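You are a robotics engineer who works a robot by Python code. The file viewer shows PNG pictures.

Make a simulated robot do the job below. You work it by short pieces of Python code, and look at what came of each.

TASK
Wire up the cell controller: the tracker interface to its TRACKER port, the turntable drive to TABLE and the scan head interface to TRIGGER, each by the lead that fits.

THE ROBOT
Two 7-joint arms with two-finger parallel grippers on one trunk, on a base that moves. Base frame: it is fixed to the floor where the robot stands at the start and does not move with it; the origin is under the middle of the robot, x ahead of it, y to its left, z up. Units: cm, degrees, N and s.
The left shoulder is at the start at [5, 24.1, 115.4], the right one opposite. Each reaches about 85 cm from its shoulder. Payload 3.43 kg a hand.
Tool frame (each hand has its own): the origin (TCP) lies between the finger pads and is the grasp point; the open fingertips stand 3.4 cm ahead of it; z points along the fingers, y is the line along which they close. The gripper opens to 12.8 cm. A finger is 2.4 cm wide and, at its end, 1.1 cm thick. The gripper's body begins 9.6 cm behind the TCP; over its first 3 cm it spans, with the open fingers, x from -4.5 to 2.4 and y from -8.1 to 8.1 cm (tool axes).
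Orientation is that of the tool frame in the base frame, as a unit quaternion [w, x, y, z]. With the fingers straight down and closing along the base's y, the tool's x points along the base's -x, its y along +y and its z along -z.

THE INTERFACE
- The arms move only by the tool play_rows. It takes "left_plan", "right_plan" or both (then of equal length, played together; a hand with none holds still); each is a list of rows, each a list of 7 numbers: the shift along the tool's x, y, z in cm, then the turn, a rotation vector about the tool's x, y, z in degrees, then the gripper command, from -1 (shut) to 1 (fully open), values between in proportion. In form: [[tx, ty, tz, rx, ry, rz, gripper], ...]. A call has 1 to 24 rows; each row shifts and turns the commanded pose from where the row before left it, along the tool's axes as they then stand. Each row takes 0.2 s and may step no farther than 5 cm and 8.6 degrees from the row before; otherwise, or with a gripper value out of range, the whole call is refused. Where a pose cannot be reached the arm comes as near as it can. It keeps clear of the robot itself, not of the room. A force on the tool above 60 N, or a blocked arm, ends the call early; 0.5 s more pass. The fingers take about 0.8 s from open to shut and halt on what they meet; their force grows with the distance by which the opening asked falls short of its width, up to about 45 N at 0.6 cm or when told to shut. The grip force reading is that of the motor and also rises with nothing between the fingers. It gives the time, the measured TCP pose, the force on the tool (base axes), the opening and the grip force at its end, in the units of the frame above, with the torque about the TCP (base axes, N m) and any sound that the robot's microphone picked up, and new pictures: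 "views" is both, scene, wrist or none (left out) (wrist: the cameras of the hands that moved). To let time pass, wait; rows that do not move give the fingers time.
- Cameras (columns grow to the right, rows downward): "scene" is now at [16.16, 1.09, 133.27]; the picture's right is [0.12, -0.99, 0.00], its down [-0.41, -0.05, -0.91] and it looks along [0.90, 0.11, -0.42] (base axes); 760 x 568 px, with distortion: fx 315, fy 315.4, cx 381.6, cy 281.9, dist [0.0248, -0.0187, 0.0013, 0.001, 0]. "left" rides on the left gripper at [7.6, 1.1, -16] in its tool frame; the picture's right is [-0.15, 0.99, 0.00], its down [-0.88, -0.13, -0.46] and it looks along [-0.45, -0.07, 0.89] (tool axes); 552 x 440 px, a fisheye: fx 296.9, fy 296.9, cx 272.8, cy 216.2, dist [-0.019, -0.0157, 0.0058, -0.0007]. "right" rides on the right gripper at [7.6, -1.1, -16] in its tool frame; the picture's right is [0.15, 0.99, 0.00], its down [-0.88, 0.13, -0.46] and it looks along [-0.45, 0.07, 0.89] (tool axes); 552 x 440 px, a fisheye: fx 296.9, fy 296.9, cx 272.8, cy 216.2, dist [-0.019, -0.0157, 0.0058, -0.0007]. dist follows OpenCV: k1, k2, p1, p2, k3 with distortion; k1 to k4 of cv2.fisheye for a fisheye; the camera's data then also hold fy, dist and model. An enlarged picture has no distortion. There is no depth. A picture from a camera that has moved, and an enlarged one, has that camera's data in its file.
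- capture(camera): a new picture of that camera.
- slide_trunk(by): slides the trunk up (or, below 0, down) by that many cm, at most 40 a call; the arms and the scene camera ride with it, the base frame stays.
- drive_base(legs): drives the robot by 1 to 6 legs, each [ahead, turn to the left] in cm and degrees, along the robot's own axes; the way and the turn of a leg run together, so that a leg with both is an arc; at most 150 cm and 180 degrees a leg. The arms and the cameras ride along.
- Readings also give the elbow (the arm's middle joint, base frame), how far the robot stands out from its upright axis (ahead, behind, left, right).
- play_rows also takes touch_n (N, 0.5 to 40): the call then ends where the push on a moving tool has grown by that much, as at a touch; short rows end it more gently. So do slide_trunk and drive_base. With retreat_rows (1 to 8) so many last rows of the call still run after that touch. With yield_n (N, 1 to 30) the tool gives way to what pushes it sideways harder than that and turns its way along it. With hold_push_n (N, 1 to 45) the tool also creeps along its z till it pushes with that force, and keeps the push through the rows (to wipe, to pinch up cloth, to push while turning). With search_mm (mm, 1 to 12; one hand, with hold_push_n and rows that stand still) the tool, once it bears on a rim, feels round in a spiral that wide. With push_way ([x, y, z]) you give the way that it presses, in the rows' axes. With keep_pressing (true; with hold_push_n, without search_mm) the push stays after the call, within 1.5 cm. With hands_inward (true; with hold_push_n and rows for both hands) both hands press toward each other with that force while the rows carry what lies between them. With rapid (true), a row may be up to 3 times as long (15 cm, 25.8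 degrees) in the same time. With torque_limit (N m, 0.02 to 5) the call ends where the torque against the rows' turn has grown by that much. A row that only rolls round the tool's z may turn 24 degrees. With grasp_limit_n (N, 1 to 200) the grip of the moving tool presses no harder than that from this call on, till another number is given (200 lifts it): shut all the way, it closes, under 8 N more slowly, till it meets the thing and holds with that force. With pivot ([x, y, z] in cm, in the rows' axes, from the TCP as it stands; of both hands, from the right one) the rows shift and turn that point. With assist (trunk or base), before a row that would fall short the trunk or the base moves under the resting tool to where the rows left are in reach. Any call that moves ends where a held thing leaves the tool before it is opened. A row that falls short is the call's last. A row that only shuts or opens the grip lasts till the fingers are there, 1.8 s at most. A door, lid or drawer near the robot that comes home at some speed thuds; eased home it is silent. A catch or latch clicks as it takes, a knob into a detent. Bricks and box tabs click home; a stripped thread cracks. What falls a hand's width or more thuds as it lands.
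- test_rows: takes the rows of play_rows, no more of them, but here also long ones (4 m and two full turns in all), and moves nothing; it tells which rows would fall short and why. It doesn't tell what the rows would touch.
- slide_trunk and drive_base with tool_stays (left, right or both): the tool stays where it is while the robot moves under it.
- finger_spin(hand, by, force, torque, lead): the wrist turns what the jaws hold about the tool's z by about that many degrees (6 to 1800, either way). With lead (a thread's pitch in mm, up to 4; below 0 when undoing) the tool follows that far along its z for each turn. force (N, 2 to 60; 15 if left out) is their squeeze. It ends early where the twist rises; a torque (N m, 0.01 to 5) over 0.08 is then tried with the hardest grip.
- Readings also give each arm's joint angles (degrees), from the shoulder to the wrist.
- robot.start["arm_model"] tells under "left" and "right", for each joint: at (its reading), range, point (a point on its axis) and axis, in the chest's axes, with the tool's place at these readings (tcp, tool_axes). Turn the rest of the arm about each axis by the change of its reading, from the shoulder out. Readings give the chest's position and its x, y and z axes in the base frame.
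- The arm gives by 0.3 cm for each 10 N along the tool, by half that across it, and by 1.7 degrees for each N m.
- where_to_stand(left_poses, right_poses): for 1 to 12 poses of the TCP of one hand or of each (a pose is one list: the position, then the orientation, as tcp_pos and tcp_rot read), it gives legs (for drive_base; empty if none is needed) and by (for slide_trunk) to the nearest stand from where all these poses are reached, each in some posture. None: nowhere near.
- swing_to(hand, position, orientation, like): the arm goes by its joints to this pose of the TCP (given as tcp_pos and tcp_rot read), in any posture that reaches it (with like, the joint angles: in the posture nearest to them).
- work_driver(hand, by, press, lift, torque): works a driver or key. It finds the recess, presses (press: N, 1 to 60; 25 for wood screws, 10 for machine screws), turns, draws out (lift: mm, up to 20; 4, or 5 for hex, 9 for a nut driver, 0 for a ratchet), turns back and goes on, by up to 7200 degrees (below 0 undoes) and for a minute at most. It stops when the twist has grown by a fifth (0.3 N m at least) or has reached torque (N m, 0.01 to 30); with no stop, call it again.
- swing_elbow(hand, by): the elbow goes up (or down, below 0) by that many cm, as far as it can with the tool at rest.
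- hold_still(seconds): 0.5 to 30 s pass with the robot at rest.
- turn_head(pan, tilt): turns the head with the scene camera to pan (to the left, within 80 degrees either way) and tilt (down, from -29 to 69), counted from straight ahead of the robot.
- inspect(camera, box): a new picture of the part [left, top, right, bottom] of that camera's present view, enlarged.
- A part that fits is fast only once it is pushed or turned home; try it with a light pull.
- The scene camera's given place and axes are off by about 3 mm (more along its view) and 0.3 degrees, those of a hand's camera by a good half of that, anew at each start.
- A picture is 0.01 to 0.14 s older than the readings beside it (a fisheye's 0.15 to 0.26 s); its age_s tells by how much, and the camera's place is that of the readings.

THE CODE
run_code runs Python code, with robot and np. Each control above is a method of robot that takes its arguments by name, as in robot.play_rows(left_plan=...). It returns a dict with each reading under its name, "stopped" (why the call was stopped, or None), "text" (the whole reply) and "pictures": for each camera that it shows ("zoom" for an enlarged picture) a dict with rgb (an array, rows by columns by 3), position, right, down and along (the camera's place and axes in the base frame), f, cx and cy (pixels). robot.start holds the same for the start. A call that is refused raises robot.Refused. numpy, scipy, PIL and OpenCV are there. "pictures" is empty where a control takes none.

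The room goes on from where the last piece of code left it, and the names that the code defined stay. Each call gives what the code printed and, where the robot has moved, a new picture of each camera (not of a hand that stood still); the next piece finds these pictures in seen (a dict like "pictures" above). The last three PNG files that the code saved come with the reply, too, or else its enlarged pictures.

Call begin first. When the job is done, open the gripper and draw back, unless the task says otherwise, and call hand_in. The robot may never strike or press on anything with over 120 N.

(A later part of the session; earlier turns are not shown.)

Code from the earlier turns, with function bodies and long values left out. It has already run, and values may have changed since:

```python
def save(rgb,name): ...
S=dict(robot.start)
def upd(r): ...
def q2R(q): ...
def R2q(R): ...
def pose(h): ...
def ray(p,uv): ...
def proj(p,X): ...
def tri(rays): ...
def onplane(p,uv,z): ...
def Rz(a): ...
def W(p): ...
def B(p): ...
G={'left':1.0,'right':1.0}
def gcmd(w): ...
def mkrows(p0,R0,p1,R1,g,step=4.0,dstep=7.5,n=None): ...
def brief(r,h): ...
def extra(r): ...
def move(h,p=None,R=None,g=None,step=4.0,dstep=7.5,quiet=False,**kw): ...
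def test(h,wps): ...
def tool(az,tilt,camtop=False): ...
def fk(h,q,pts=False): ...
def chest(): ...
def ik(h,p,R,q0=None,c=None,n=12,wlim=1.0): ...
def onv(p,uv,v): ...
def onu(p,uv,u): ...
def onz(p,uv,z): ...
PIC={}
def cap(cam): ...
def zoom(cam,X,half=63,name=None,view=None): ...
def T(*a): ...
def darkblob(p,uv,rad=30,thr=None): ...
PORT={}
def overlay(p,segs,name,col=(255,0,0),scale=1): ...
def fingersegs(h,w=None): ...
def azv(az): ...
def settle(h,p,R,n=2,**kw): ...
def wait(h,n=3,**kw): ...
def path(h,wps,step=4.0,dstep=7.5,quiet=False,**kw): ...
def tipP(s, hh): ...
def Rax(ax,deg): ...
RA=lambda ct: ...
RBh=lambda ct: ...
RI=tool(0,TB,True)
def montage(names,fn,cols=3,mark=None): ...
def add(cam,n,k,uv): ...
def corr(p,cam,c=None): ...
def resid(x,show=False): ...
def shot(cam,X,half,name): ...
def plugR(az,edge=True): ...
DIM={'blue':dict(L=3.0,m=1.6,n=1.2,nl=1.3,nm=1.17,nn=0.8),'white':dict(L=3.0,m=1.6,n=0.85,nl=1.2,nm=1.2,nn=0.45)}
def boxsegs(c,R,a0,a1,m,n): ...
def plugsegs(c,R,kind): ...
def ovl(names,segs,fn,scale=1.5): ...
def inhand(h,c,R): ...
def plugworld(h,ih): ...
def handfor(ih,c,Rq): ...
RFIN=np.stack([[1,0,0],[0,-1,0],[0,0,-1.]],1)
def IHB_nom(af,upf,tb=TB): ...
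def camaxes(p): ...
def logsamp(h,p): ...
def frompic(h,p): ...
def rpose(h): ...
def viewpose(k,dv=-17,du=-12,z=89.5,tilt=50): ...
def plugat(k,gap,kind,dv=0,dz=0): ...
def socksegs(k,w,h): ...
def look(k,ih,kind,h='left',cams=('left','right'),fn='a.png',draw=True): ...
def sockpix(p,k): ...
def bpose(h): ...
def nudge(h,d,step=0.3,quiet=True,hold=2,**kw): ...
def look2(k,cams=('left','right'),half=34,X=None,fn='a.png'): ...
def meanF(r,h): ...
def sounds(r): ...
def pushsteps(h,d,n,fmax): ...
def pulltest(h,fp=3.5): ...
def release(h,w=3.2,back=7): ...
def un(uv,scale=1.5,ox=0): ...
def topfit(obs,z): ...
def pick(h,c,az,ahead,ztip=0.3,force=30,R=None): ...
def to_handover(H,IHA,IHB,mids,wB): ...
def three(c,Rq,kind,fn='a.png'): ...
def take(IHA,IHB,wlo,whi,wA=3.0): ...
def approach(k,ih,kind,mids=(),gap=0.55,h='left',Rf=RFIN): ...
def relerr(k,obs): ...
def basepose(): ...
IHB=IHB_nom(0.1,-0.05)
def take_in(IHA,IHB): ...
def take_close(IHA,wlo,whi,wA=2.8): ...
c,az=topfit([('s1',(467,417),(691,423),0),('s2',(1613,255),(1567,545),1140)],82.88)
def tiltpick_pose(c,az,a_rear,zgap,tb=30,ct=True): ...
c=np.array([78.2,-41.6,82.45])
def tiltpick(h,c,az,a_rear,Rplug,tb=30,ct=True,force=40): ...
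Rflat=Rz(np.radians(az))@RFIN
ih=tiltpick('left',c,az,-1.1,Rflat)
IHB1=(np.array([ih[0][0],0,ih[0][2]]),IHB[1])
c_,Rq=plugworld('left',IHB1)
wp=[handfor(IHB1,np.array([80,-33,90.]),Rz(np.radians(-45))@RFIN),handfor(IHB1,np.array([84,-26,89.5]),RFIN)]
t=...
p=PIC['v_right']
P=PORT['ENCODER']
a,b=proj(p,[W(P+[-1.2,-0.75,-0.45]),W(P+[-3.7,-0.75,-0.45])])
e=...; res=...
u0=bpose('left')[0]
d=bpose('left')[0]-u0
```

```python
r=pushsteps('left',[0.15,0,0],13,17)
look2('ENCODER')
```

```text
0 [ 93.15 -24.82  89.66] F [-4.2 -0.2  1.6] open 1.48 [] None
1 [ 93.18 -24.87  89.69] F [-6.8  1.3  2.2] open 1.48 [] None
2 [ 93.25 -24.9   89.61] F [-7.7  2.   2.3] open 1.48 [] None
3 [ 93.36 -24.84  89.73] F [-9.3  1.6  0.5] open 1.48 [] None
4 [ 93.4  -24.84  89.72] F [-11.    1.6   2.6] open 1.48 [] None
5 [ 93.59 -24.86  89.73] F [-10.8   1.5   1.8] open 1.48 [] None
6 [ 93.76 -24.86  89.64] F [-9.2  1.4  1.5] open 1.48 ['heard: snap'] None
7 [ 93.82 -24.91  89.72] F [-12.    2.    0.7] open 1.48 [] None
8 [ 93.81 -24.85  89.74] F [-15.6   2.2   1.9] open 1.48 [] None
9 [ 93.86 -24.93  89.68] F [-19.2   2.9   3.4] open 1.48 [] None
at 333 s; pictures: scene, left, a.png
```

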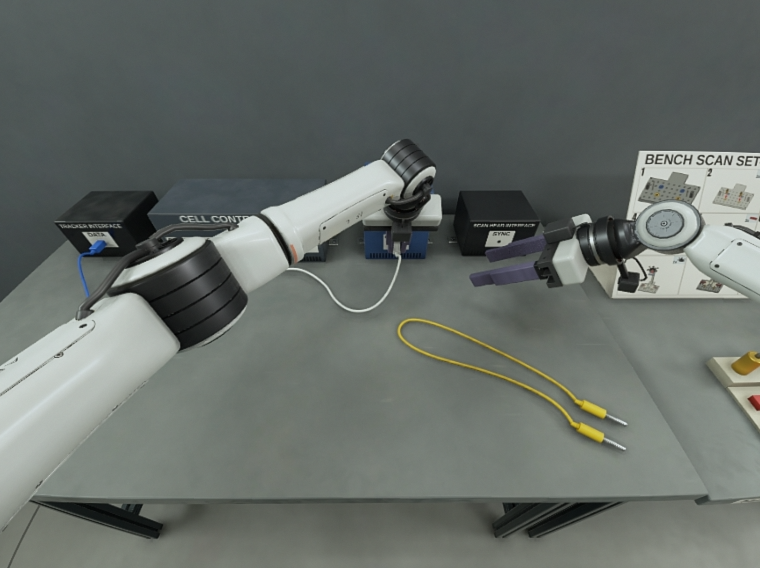

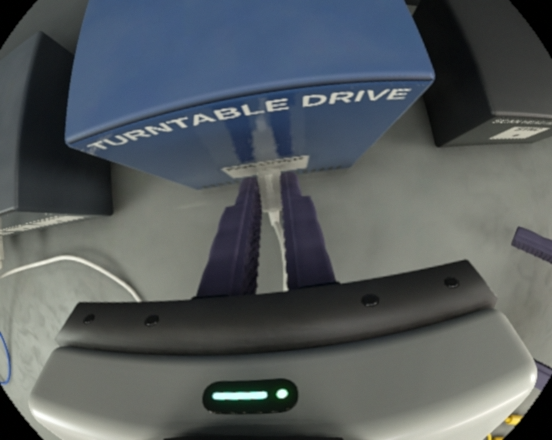

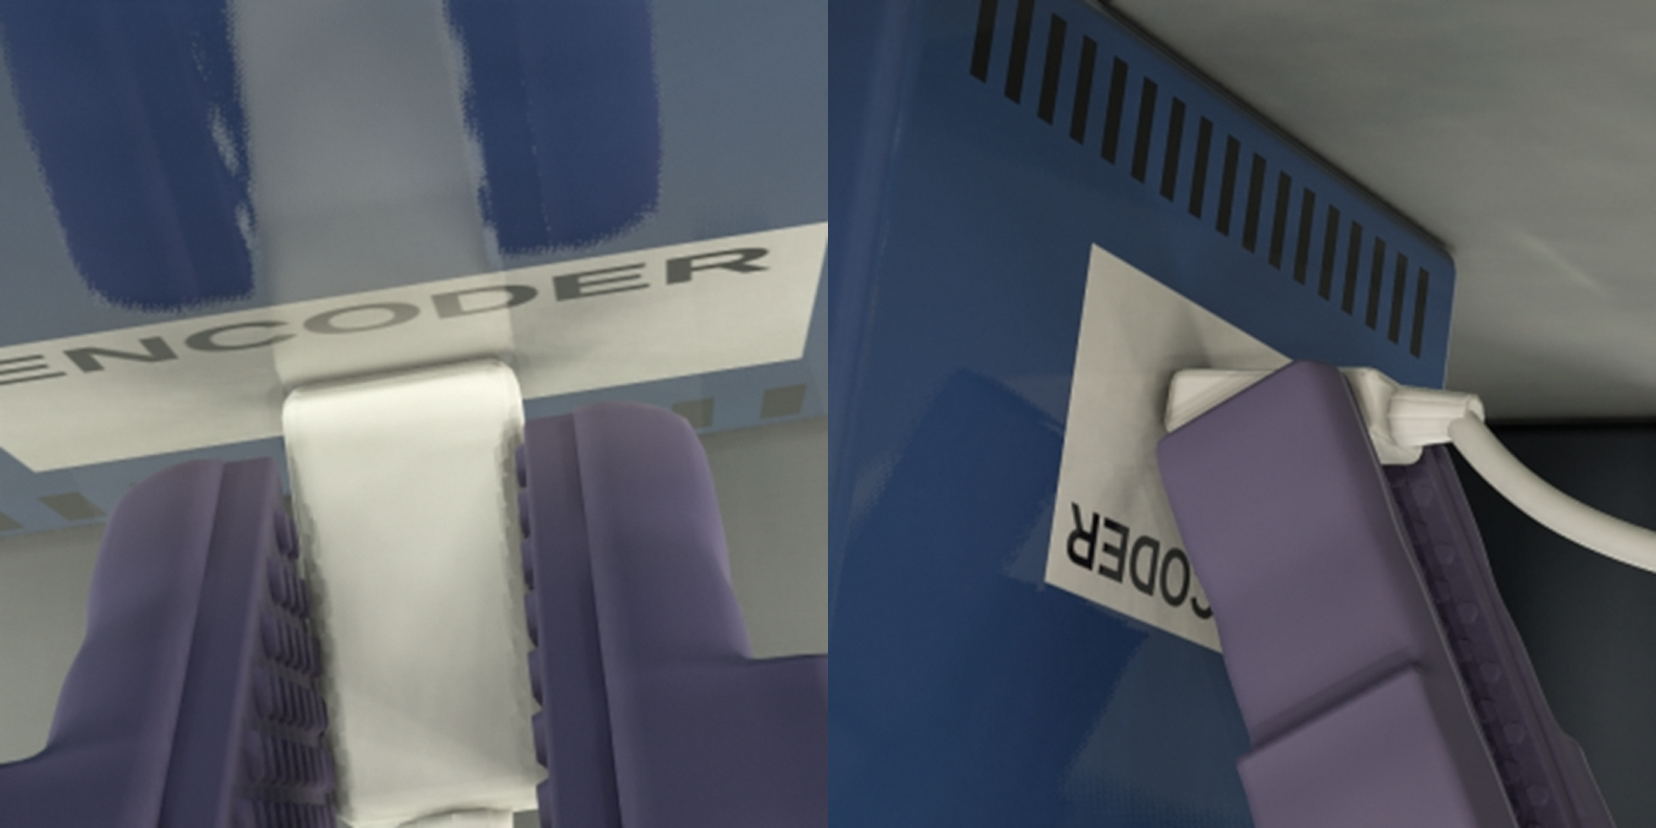

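```python
pulltest('left',2.8)
release('left')
look2('ENCODER',half=46,X=PORT['ENCODER']+[-1.5,0,0],fn='b.png')
r=move('left',[77,-2,102],RI)
r=upd(robot.turn_head(pan=-20,tilt=50))
g=np.array([60,-50.5,82.75]); v=cap('scene')
pr,Rr=bpose('right')
wp=[(pr+[-4,-2,7],Rr),([64,-50,96],tool(-30,10))]
t=test('right',wp)
if 'every' in t['text']: r=path('right',wp); wait('right',1)
shot('scene',g,55,'s1'); shot('right',g,60,'s2'); ovl(['s1','s2'],[],'a.png')
```

```text
0 -0.35 [ 93.86 -24.9   89.73] F [-11.1   0.9   0.5] []
1 -0.35 [ 93.83 -24.86  89.66] F [-3.9 -1.9 -0.8] []
2 -0.18 [ 93.8  -24.85  89.6 ] F [-0.1 -2.1 -0.9] []
3 -0.09 [ 93.79 -24.86  89.66] F [ 2.1 -2.8 -0.7] []
4 -0.05 [ 93.79 -24.86  89.66] F [ 2.5 -2.9 -0.7] []
5 -0.05 [ 93.77 -24.85  89.59] F [ 4.3 -2.8 -1.1] []
relaxed [-2.5 -1.9  1.4] [ 93.77 -24.89  89.59] []
3.16 []
left t 343.8 pos [ 90.39 -24.74  95.69] z [ 0.498 -0.003 -0.867] x [ 0.867 -0.004  0.498] F [-0.9  0.5  0.3] open 3.16 gf 0.0 J [79.2, -1.6, -69.6, 62.4, -135.1, 86.9, 57.5] stopped: None
   >> left joints allow a turn about the tool's z of: [240.0, -130.0]
left t 345.7 pos [ 77.08  -2.23 102.28] z [ 0.5    0.001 -0.866] x [ 0.866 -0.     0.5  ] F [ 0.2 -0.4 -0.5] open 3.16 gf 0.0 J [76.2, 44.6, -58.0, 118.5, -117.4, 102.2, 62.4] stopped: None
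   >> left joints allow a turn about the tool's z of: [240.0, -120.0]
every row is in reach
right t 350.5 pos [ 63.8  -50.05  96.28] z [ 0.154 -0.086 -0.984] x [-0.852  0.492 -0.177] F [ 0.3  0.2 -0.2] open 7.0 gf 0.1 J [79.3, 67.0, -68.4, 131.0, 84.2, -101.9, 91.3] stopped: None
   >> right joints allow a turn about the tool's z of: [80.0, -260.0]
at 351 s; pictures: scene, right, left, b.png, a.png
```

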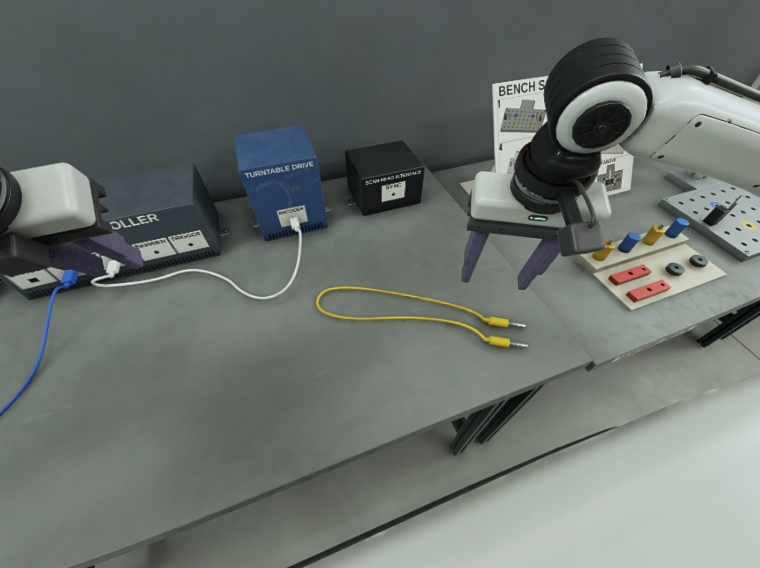

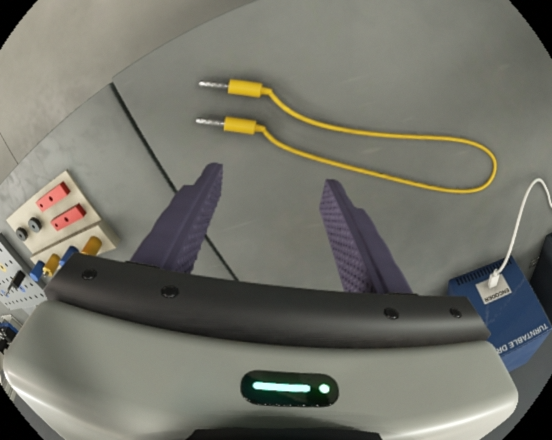

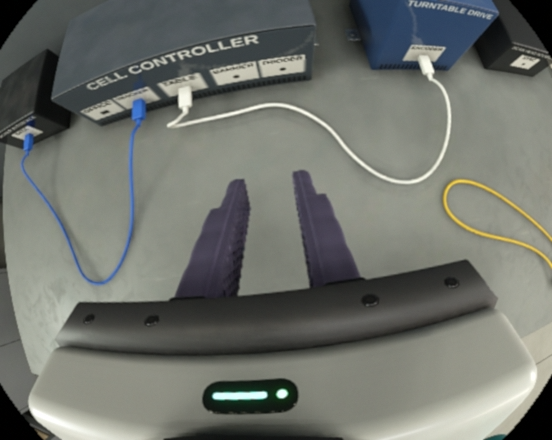

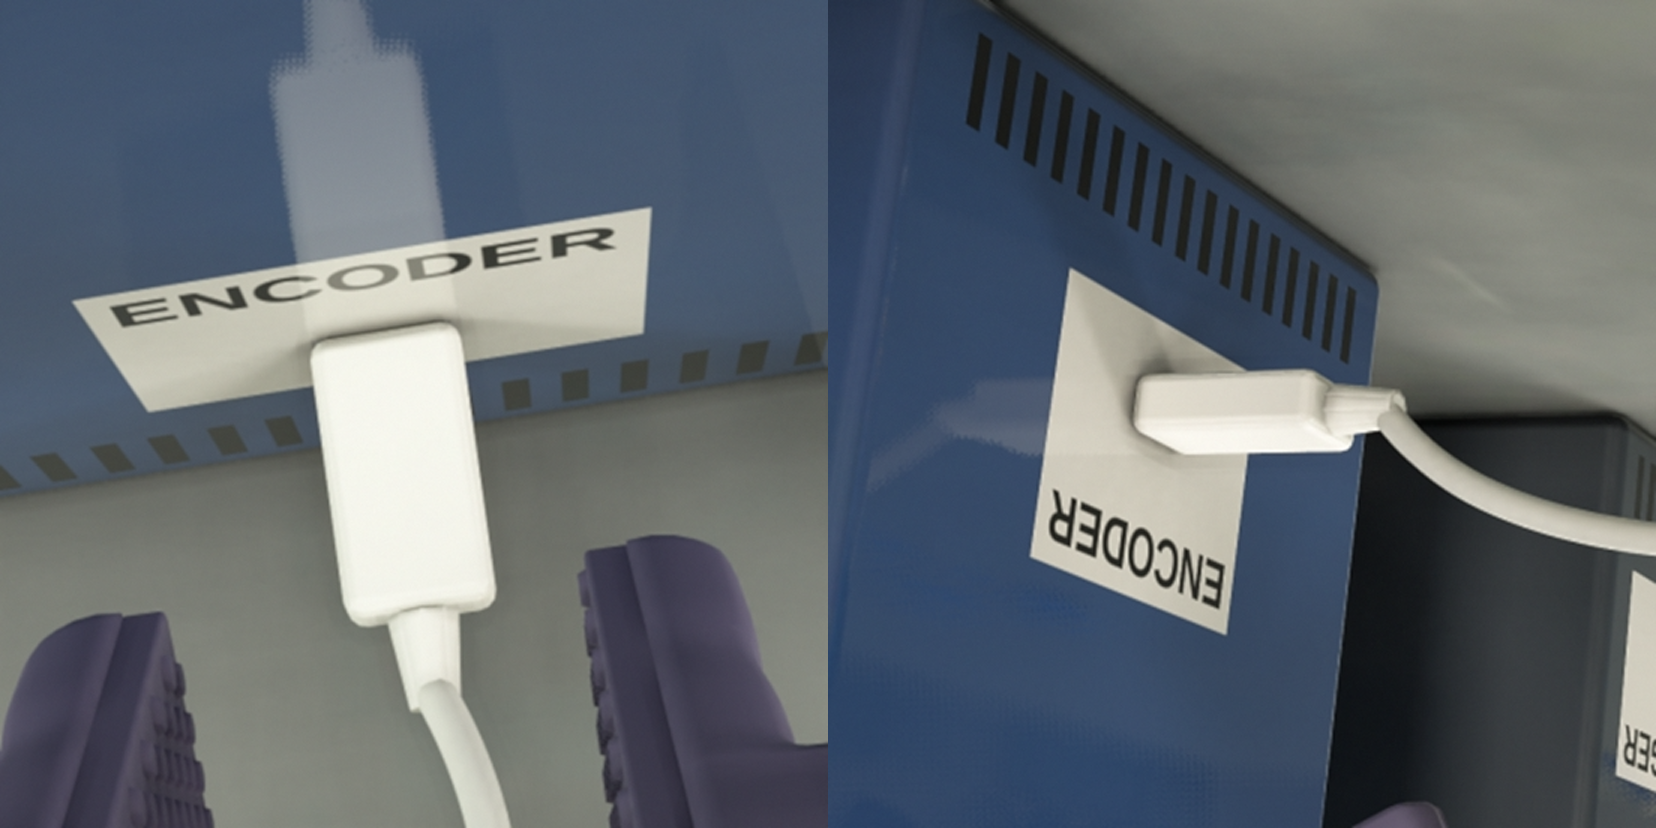

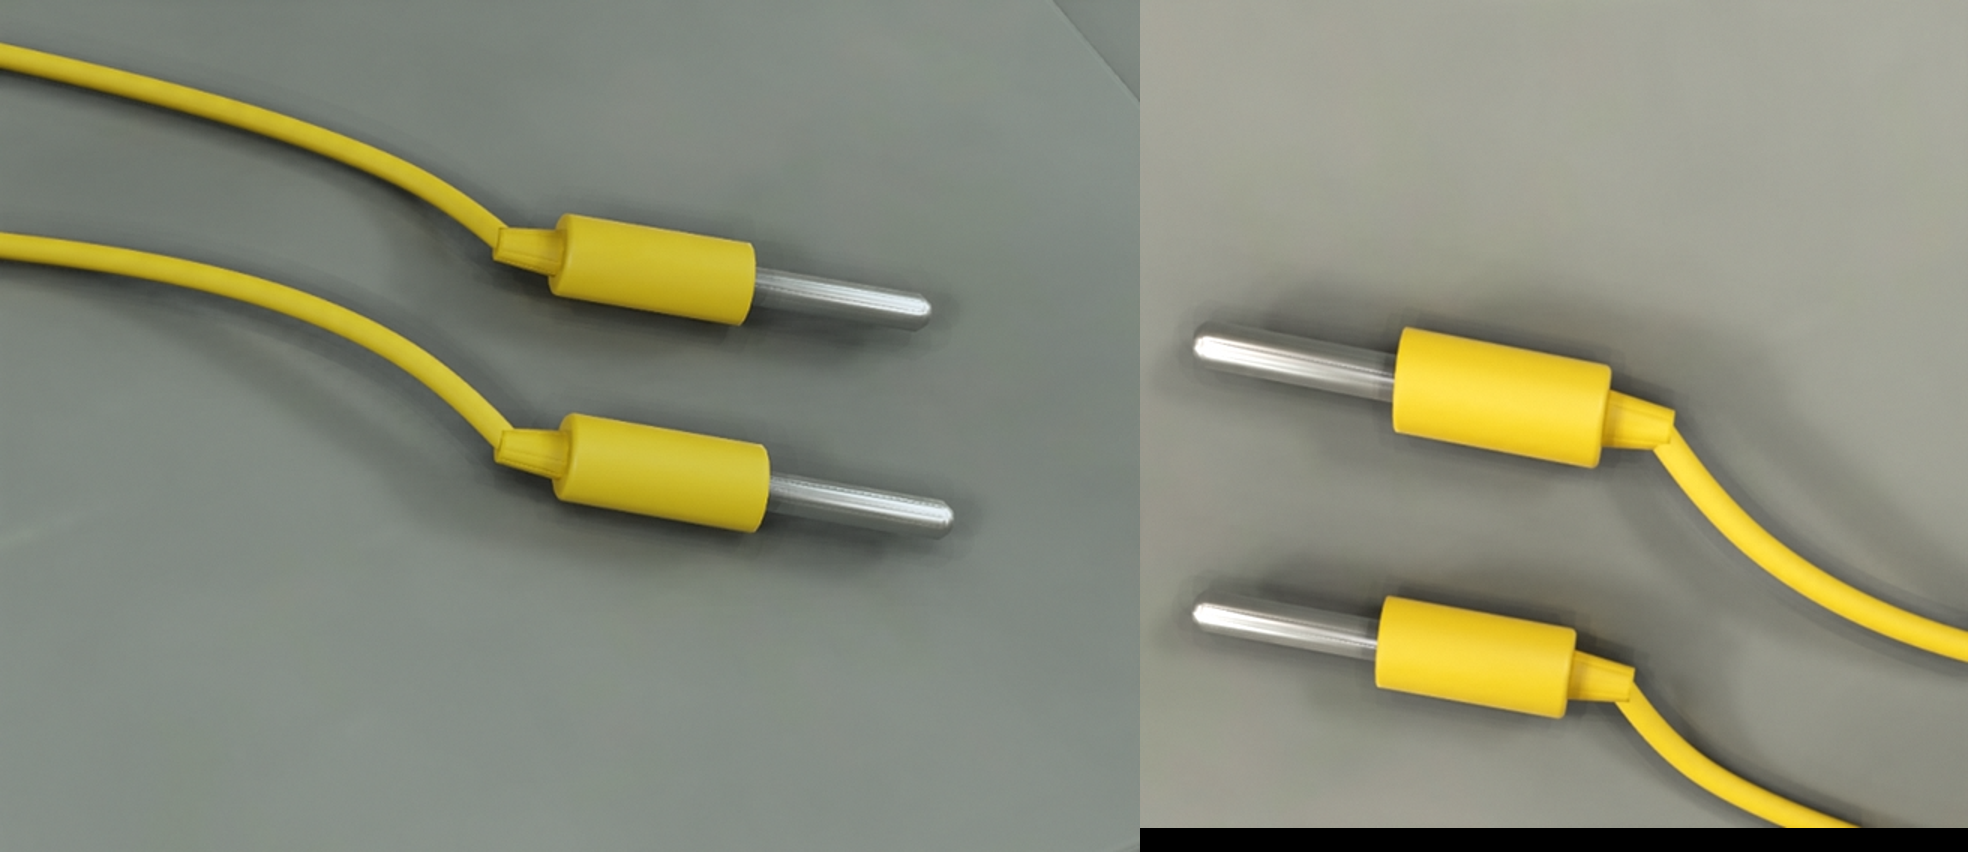

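```python
Y={}
for nm,o1,o2 in [('far',[(559,254),(746,284),(931,312)],[(1571,673),(1382,641),(1193,613)]),('near',[(563,456),(760,488),(953,519)],[(1604,416),(1399,380),(1193,346)])]:
    pts=[T(('s1',un(a)),('s2',un(b,ox=1140))) for a,b in zip(o1,o2)]; print(nm,pts)
    pts=[(onz(PIC['s1'],un(a),82.75)+onz(PIC['s2'],un(b,ox=1140),82.75))/2 for a,b in zip(o1,o2)]
    d=pts[2]-pts[0]; Y[nm]=((pts[0]+pts[1])/2,np.degrees(np.arctan2(d[1],d[0]))); print(Y[nm],np.linalg.norm(pts[1]-pts[0]),np.linalg.norm(pts[2]-pts[1]))
print('dia',np.linalg.norm(onz(PIC['s2'],un((1480,611),ox=1140),82.75)-onz(PIC['s2'],un((1466,702),ox=1140),82.75)))
vs=corr(cap('scene'),'scene'); vl=corr(cap('left'),'left')
for uv in [(170,125),(230,113),(275,104),(320,120),(355,158)]:
    o_,d_=ray(vl,uv); print(uv,[ (z,proj(vs,o_+d_*(z-o_[2])/d_[2]).round(0).tolist(),B(o_+d_*(z-o_[2])/d_[2])[:2].round(1).tolist()) for z in (82.2,84,86)])
c,az=Y['far']; pp,Rp=tiltpick_pose(c,az,-1.1,0.12); print(pp, ik('left',pp,Rp,q0=S['left_joint angles']))
```

```text
far [(array([ 62.97, -51.72,  83.1 ]), [0.037, 0.037]), (array([ 61.44, -54.29,  83.08]), [0.05, 0.05]), (array([ 60.01, -56.91,  82.94]), [0.062, 0.062])]
(array([ 62.329, -53.156,  82.75 ]), np.float64(-120.4875659499038)) 3.0207926905362235 2.960113766683104
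near [(array([ 59.7 , -49.77,  83.  ]), [0.022, 0.022]), (array([ 58.17, -52.35,  83.02]), [0.048, 0.048]), (array([ 56.72, -54.93,  82.9 ]), [0.05, 0.05])]
(array([ 59.008, -51.16 ,  82.75 ]), np.float64(-120.4416699435228)) 3.0230724096034707 2.9521796124268835
dia 1.5023473385955057
(170, 125) [(82.2, [102.0, 294.0], [93.0, 12.2]), (84, [100.0, 290.0], [92.2, 11.5]), (86, [96.0, 285.0], [91.2, 10.6])]
(230, 113) [(82.2, [156.0, 281.0], [92.9, 3.2]), (84, [152.0, 278.0], [92.1, 2.9]), (86, [147.0, 274.0], [91.2, 2.5])]
(275, 104) [(82.2, [191.0, 272.0], [93.2, -3.1]), (84, [187.0, 269.0], [92.3, -3.1]), (86, [182.0, 265.0], [91.4, -3.2])]
(320, 120) [(82.2, [222.0, 276.0], [90.0, -8.8]), (84, [217.0, 273.0], [89.3, -8.6]), (86, [211.0, 269.0], [88.5, -8.3])]
(355, 158) [(82.2, [245.0, 293.0], [84.2, -12.6]), (84, [239.0, 289.0], [83.7, -12.1]), (86, [232.0, 285.0], [83.3, -11.6])]
[ 63.244 -51.601  85.639] []
at 351 s; pictures: none, as the robot has not moved
```

```python
DIM['yellow']=dict(L=3.0,m=1.5,n=1.5,nl=2.96,nm=0.63,nn=0.63)
def cylsegs(c,R,a0,a1,d):
    th=np.linspace(0,2*np.pi,17); P=lambda a,t:c+R@np.array([a,np.cos(t)*d/2,np.sin(t)*d/2])
    return [[P(a,t) for t in th] for a in(a0,a1)]+[[P(a0,t),P(a1,t)] for t in th[:-1:4]]
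_ps=plugsegs
def plugsegs(c,R,kind):
    if kind!='yellow': return _ps(c,R,kind)
    return cylsegs(c,R,-1.5,1.5,1.5)+cylsegs(c,R,1.5,4.46,0.63)
c,az=Y['far']; Rp=tool(az,0,True); hp=c+1.45*azv(az); hp[2]=91
RAin=np.stack([[1,0,0],[0,0,-1],[0,1,0.]],1)
IHAn=(np.array([-1.45,0,2.9]),RAin)
Hh=np.array([77,-16,94.]); mids=[([64,-50,93],plugR(-100)),([72,-34,95],Rax(azv(-50),20)@plugR(-50))]
t=test('right',[(hp,Rp),(hp-[0,0,5.3],Rp)]+[handfor(IHAn,np.array(m[0],float),m[1]) for m in mids]+[handfor(IHAn,Hh,Rax([1,0,0],45)@plugR(0))])
if 'every' in t['text']:
    r=move('right',hp,Rp,g=gcmd(3.1)); wait('right',2)
    shot('right',c+azv(az),50,'s2'); shot('scene',c,50,'s1'); ovl(['s1','s2'],plugsegs(c,plugR(az),'yellow'),'a.png')
```

```text
every row is in reach
right t 353.7 pos [ 61.68 -54.5   90.69] z [-0.005 -0.002 -1.   ] x [-0.505 -0.863  0.004] F [ 0.6 -0.2  0.8] open 3.09 gf 0.1 J [69.8, 76.7, -69.5, 125.8, 86.8, -93.6, -11.6] stopped: None
   >> right joints allow a turn about the tool's z of: [180.0, -160.0]
at 354 s; pictures: scene, right, a.png
```

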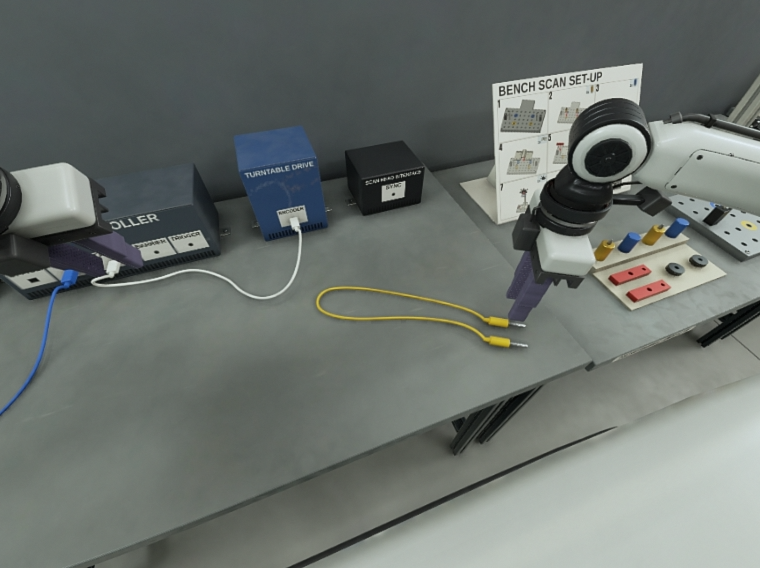

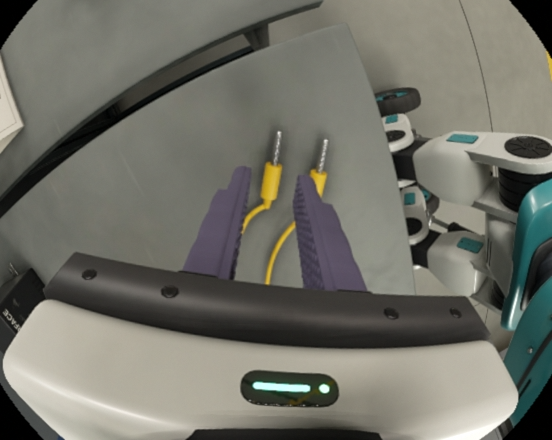

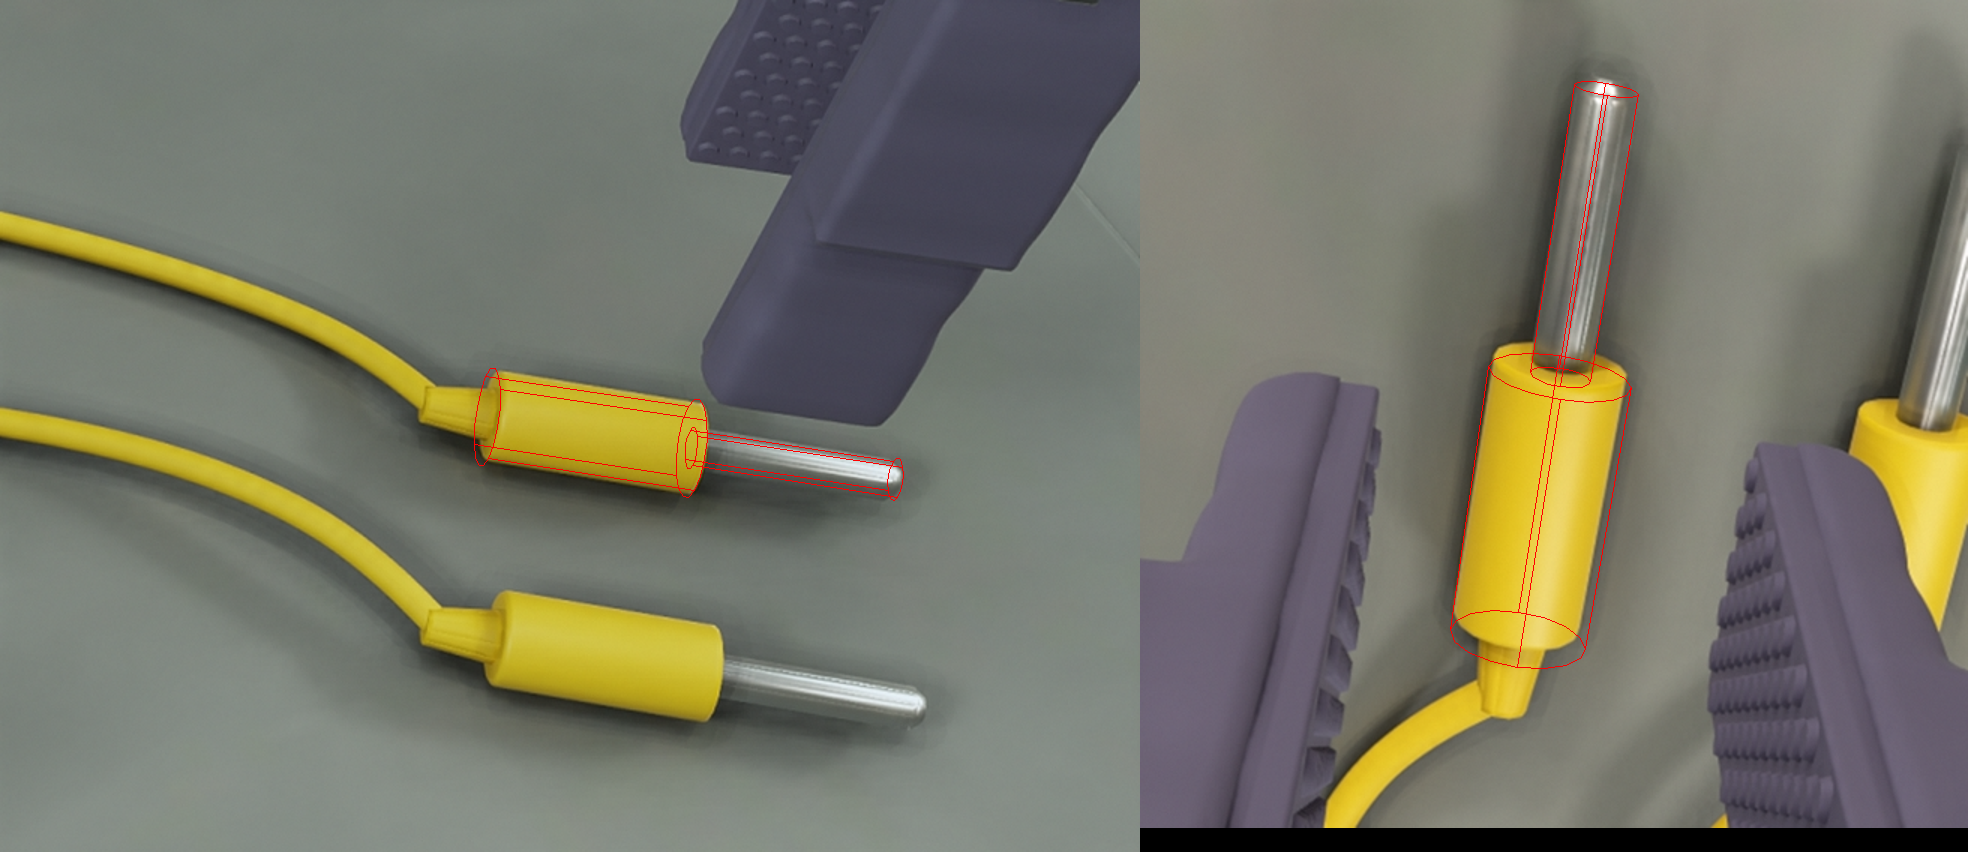

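```python
c=c+0.1*azv(az)
ih=pick('right',c,az,1.38,ztip=0.2,R=Rp,force=35)
IHA=(np.array([ih[0][0],0,ih[0][2]]),RAin); print(IHA[0])
IHB=IHB_nom(-ih[0][0]-1.15+0.2,-0.3)
if 1.2<S['right_opening']<1.7:
    ok=to_handover(Hh,IHA,IHB,mids,3.2)
    r=upd(robot.turn_head(pan=0,tilt=45))
    if ok: c,Rq=plugworld('right',IHA); three(c+Rq[:,0],Rq,None); ovl(['s1','s2','s3'],plugsegs(c,Rq,'yellow'),'a.png',1.0)
```

```text
settled right [ 61.61 -54.42  87.8 ] err [0.04 0.01 0.  ] [-0.24  0.18  0.01]
right t 357.0 pos [ 61.51 -54.25  85.59] z [ 0.005  0.001 -1.   ] x [-0.507 -0.862 -0.003] F [1.4 0.1 0.1] open 3.09 gf 0.1 J [65.7, 76.7, -76.0, 125.4, 79.6, -85.0, -11.3] stopped: None
   >> right joints allow a turn about the tool's z of: [180.0, -160.0]
right t 359.3 pos [ 61.52 -54.26  85.6 ] z [ 0.006 -0.    -1.   ] x [-0.507 -0.862 -0.003] F [ 0.4  0.  -0.1] open 1.26 gf 32.8 J [65.7, 76.7, -75.9, 125.4, 79.6, -85.0, -11.3] stopped: None
[-1.254 -0.117  2.855]
[-1.254  0.     2.855]
every row is in reach
right t 366.2 pos [ 78.3  -17.73  96.05] z [-0.003  0.708 -0.707] x [ 1.     0.003 -0.002] F [-0.2 -0.1  0.1] open 1.26 gf 33.1 J [69.9, 23.9, -63.8, 84.1, 96.6, -68.6, -128.8] stopped: None
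   >> right joints allow a turn about the tool's z of: [330.0, -40.0]
every row is in reach
left t 368.8 pos [71.18 -9.82 99.83] z [ 0.497 -0.615 -0.611] x [0.867 0.358 0.346] F [-0.   1.6  1. ] open 3.16 gf 0.1 J [45.2, 60.5, -41.0, 133.6, -110.4, 58.4, 76.8] stopped: None
   >> left joints allow a turn about the tool's z of: [250.0, -130.0]
at 372 s; pictures: scene, right, left, a.png
```

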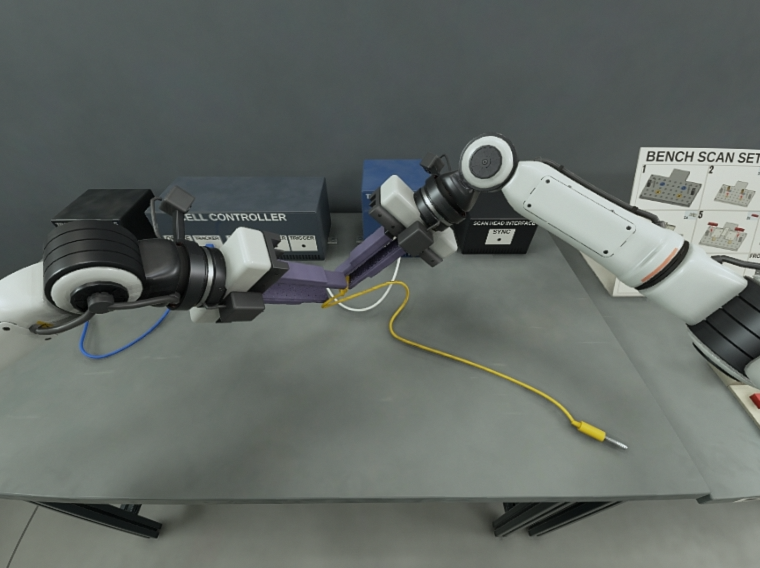

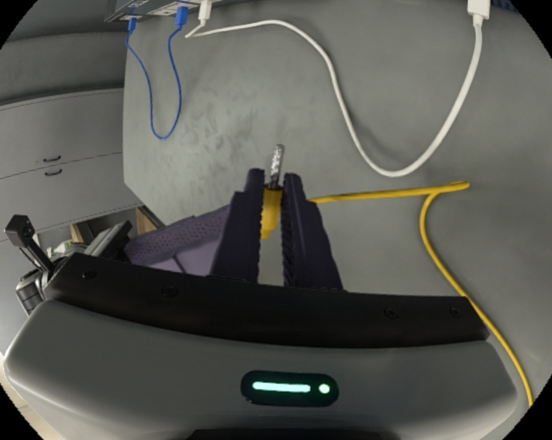

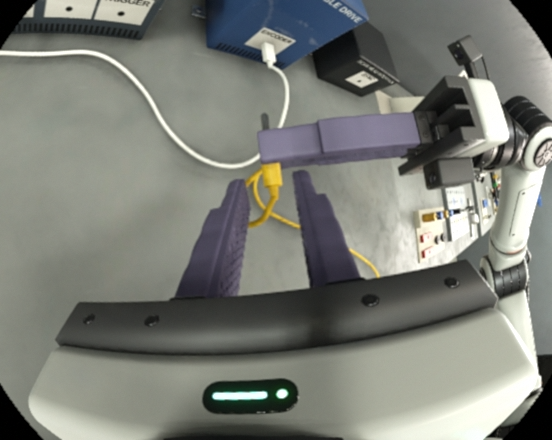

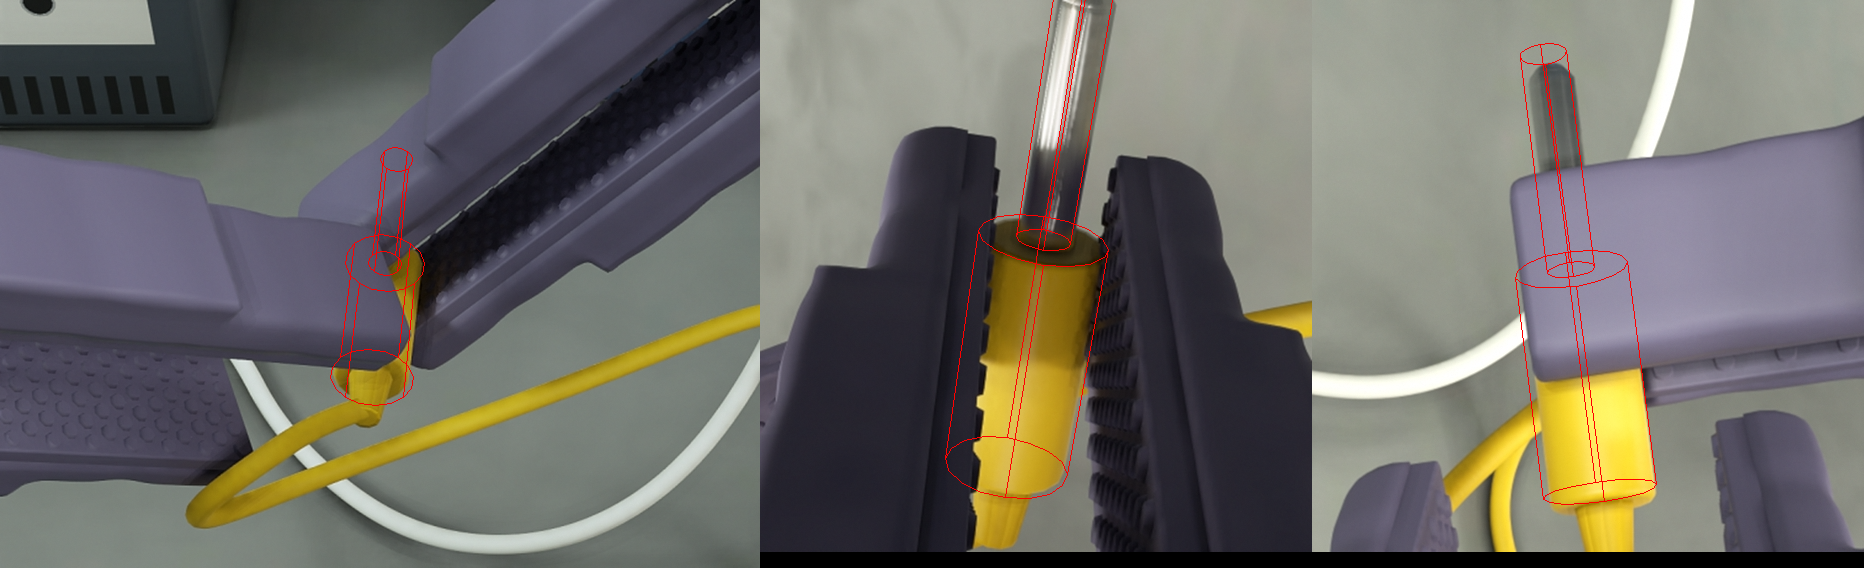

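```python
IHA=(np.array([-1.35,0,2.84]),RAin); IHB=IHB_nom(0.3,-0.25)
take_in(IHA,IHB)
```

```text
left t 373.3 pos [ 74.49 -14.    95.49] z [ 0.5   -0.61  -0.615] x [0.866 0.354 0.353] F [ 0.1 -0.5 -0.1] open 3.16 gf 0.0 J [44.8, 48.4, -47.9, 125.6, -122.2, 58.9, 76.7] stopped: None
   >> left joints allow a turn about the tool's z of: [320.0, -140.0]
err [-0.04 -0.23 -0.12]
at 376 s; pictures: scene, left, a.png
```

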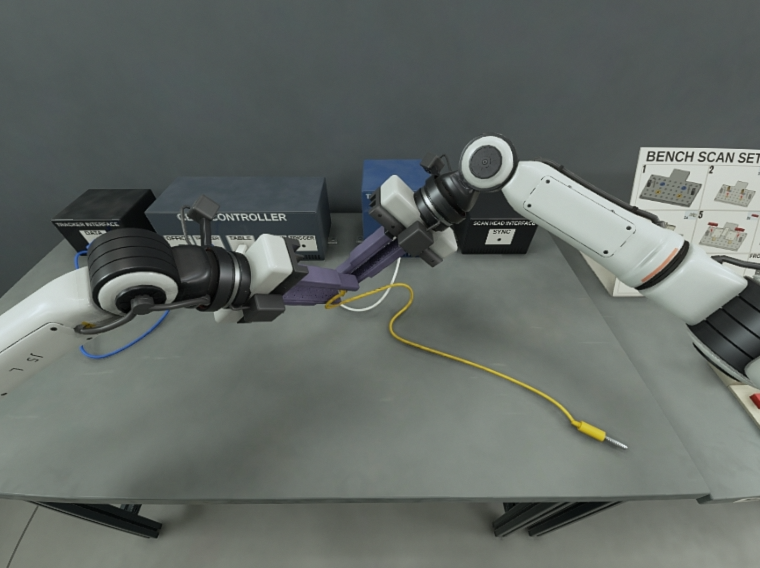

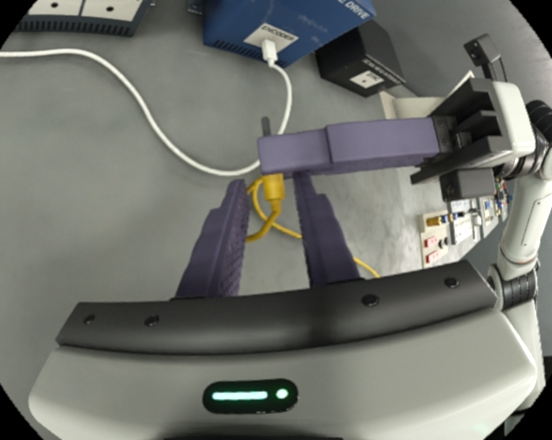

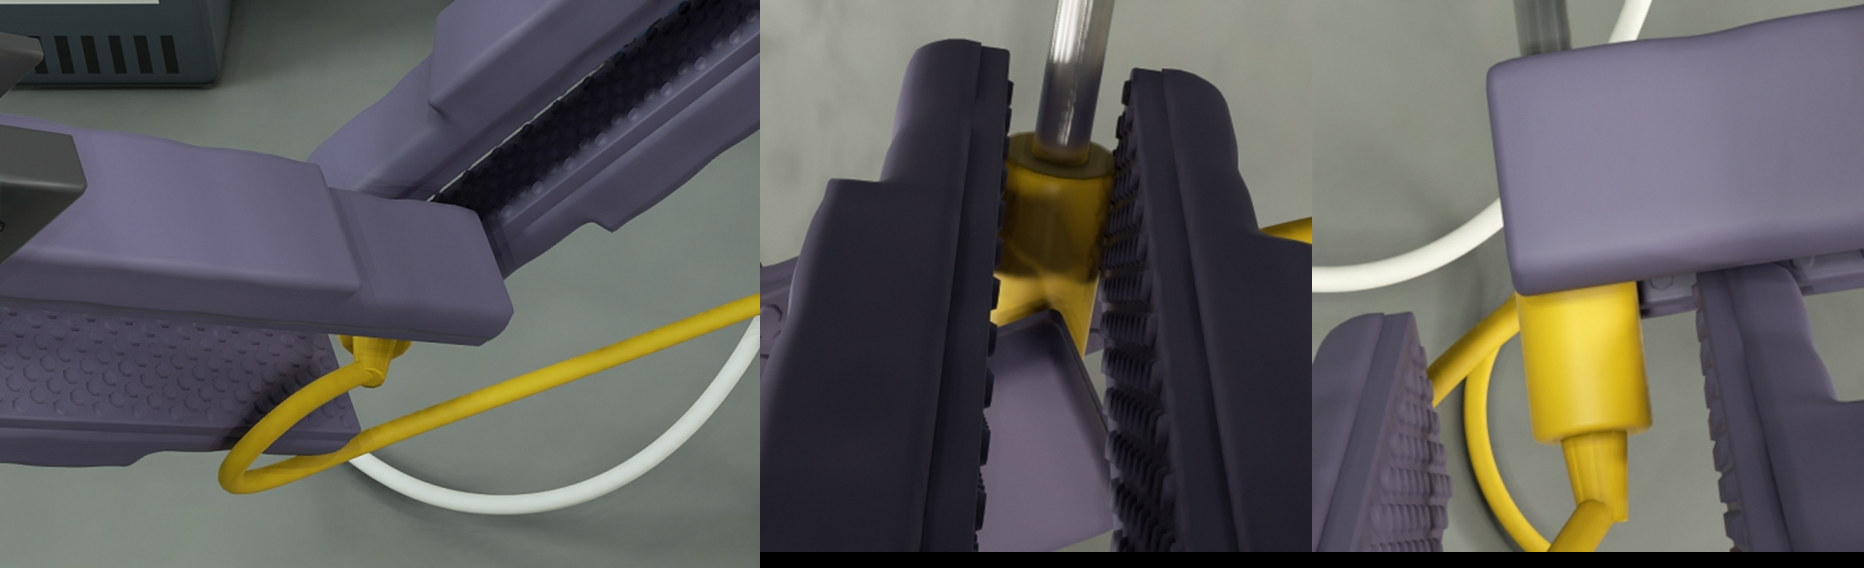

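```python
R=bpose('left')[1]; nudge('left',R@np.array([0.03,0.2,0.1]),hold=1)
IHB1=take_close(IHA,1.1,1.6,wA=3.0)
if IHB1 is not None:
    c,Rq=plugworld('left',IHB1); three(c+1.5*Rq[:,0],Rq,None); ovl(['s1','s2','s3'],plugsegs(c,Rq,'yellow'),'a.png',1.0)
```

```text
left t 378.7 pos [ 74.64 -14.28  95.56] z [ 0.505 -0.615 -0.605] x [0.863 0.357 0.358] F [0.9 0.3 0.4] open 1.22 gf 33.4 J [44.5, 48.1, -47.8, 125.4, -122.6, 58.2, 76.6] stopped: None
right t 378.7 pos [ 78.31 -17.69  96.06] z [-0.002  0.707 -0.707] x [ 1.    -0.001 -0.004] F [-0.1  0.1  0. ] open 1.26 gf 32.6 J [69.9, 23.9, -63.8, 84.0, 96.6, -68.6, -128.7] stopped: None
(array([ 0.96 , -0.096,  2.937]), array([[ 0.862,  0.003, -0.508],
       [-0.006,  1.   , -0.005],
       [ 0.508,  0.008,  0.861]]))
at 382 s; pictures: scene, right, left, a.png
```

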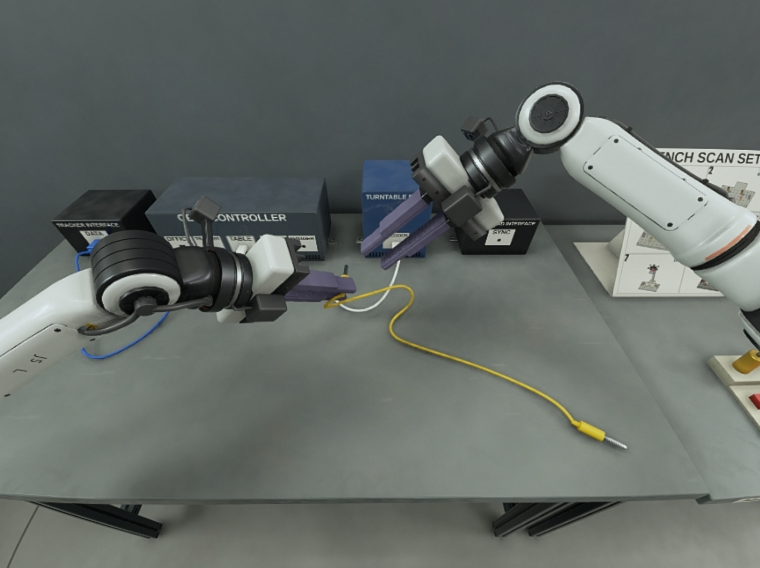

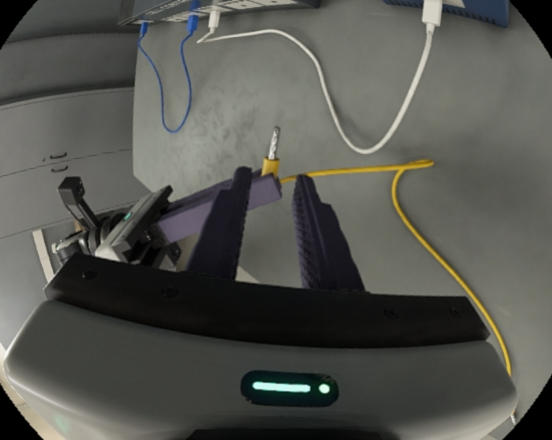

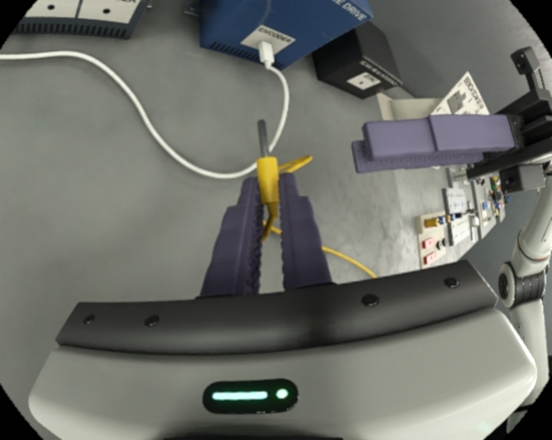

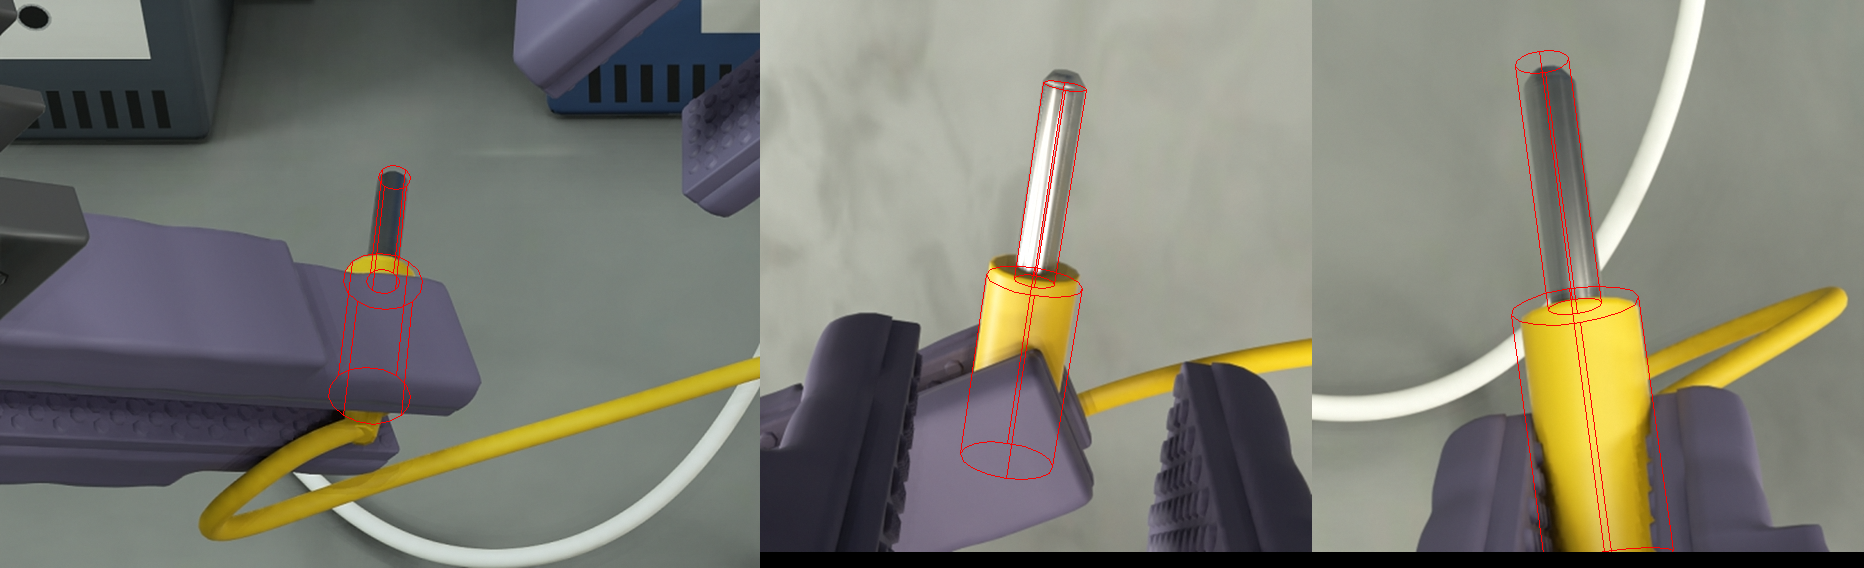

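```python
IHB1=(IHB1[0],IHB[1])
pr,Rr=bpose('right')
r=move('right',pr+[-3,-6,1],Rr,quiet=True)
ok=approach('TRIGGER',IHB1,'yellow',mids=[(80,-9,91)])
vp,vR=viewpose('TRIGGER',dv=-19,du=-12,z=94)
wp=[([77,-30,101],tool(120,15,False)),(vp+[0,0,3],vR),(vp,vR)]
t=test('right',wp)
if ok and 'every' in t['text']:
    G['right']=gcmd(7); r=path('right',wp); wait('right',1)
    look2('TRIGGER',half=40,X=PORT['TRIGGER']+[-1.5,0,0])
```

```text
every row is in reach
left t 387.0 pos [87.78 -4.8  88.51] z [ 0.496 -0.    -0.868] x [ 0.868 -0.008  0.496] F [-0.3 -0.6 -0.4] open 1.23 gf 35.6 J [66.1, 32.9, -67.2, 91.8, -133.6, 81.3, 52.8] stopped: None
   >> left joints allow a turn about the tool's z of: [240.0, -140.0]
left t 389.9 pos [88.72 -4.66 88.5 ] z [ 0.502  0.006 -0.865] x [0.865 0.001 0.502] F [-0.2 -0.2  0. ] open 1.23 gf 34.8 J [66.4, 32.1, -67.1, 89.5, -133.9, 80.5, 52.1] stopped: None
   >> left joints allow a turn about the tool's z of: [240.0, -140.0]
every row is in reach
right t 396.8 pos [ 84.01 -23.9   94.36] z [ 0.407  0.651 -0.64 ] x [-0.341 -0.542 -0.768] F [ 0.9 -0.9 -0.1] open 6.97 gf 0.1 J [68.1, 37.0, -70.5, 96.8, 75.8, -47.5, -3.1] stopped: None
   >> right joints allow a turn about the tool's z of: [180.0, -170.0]
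at 398 s; pictures: scene, right, left, a.png
```

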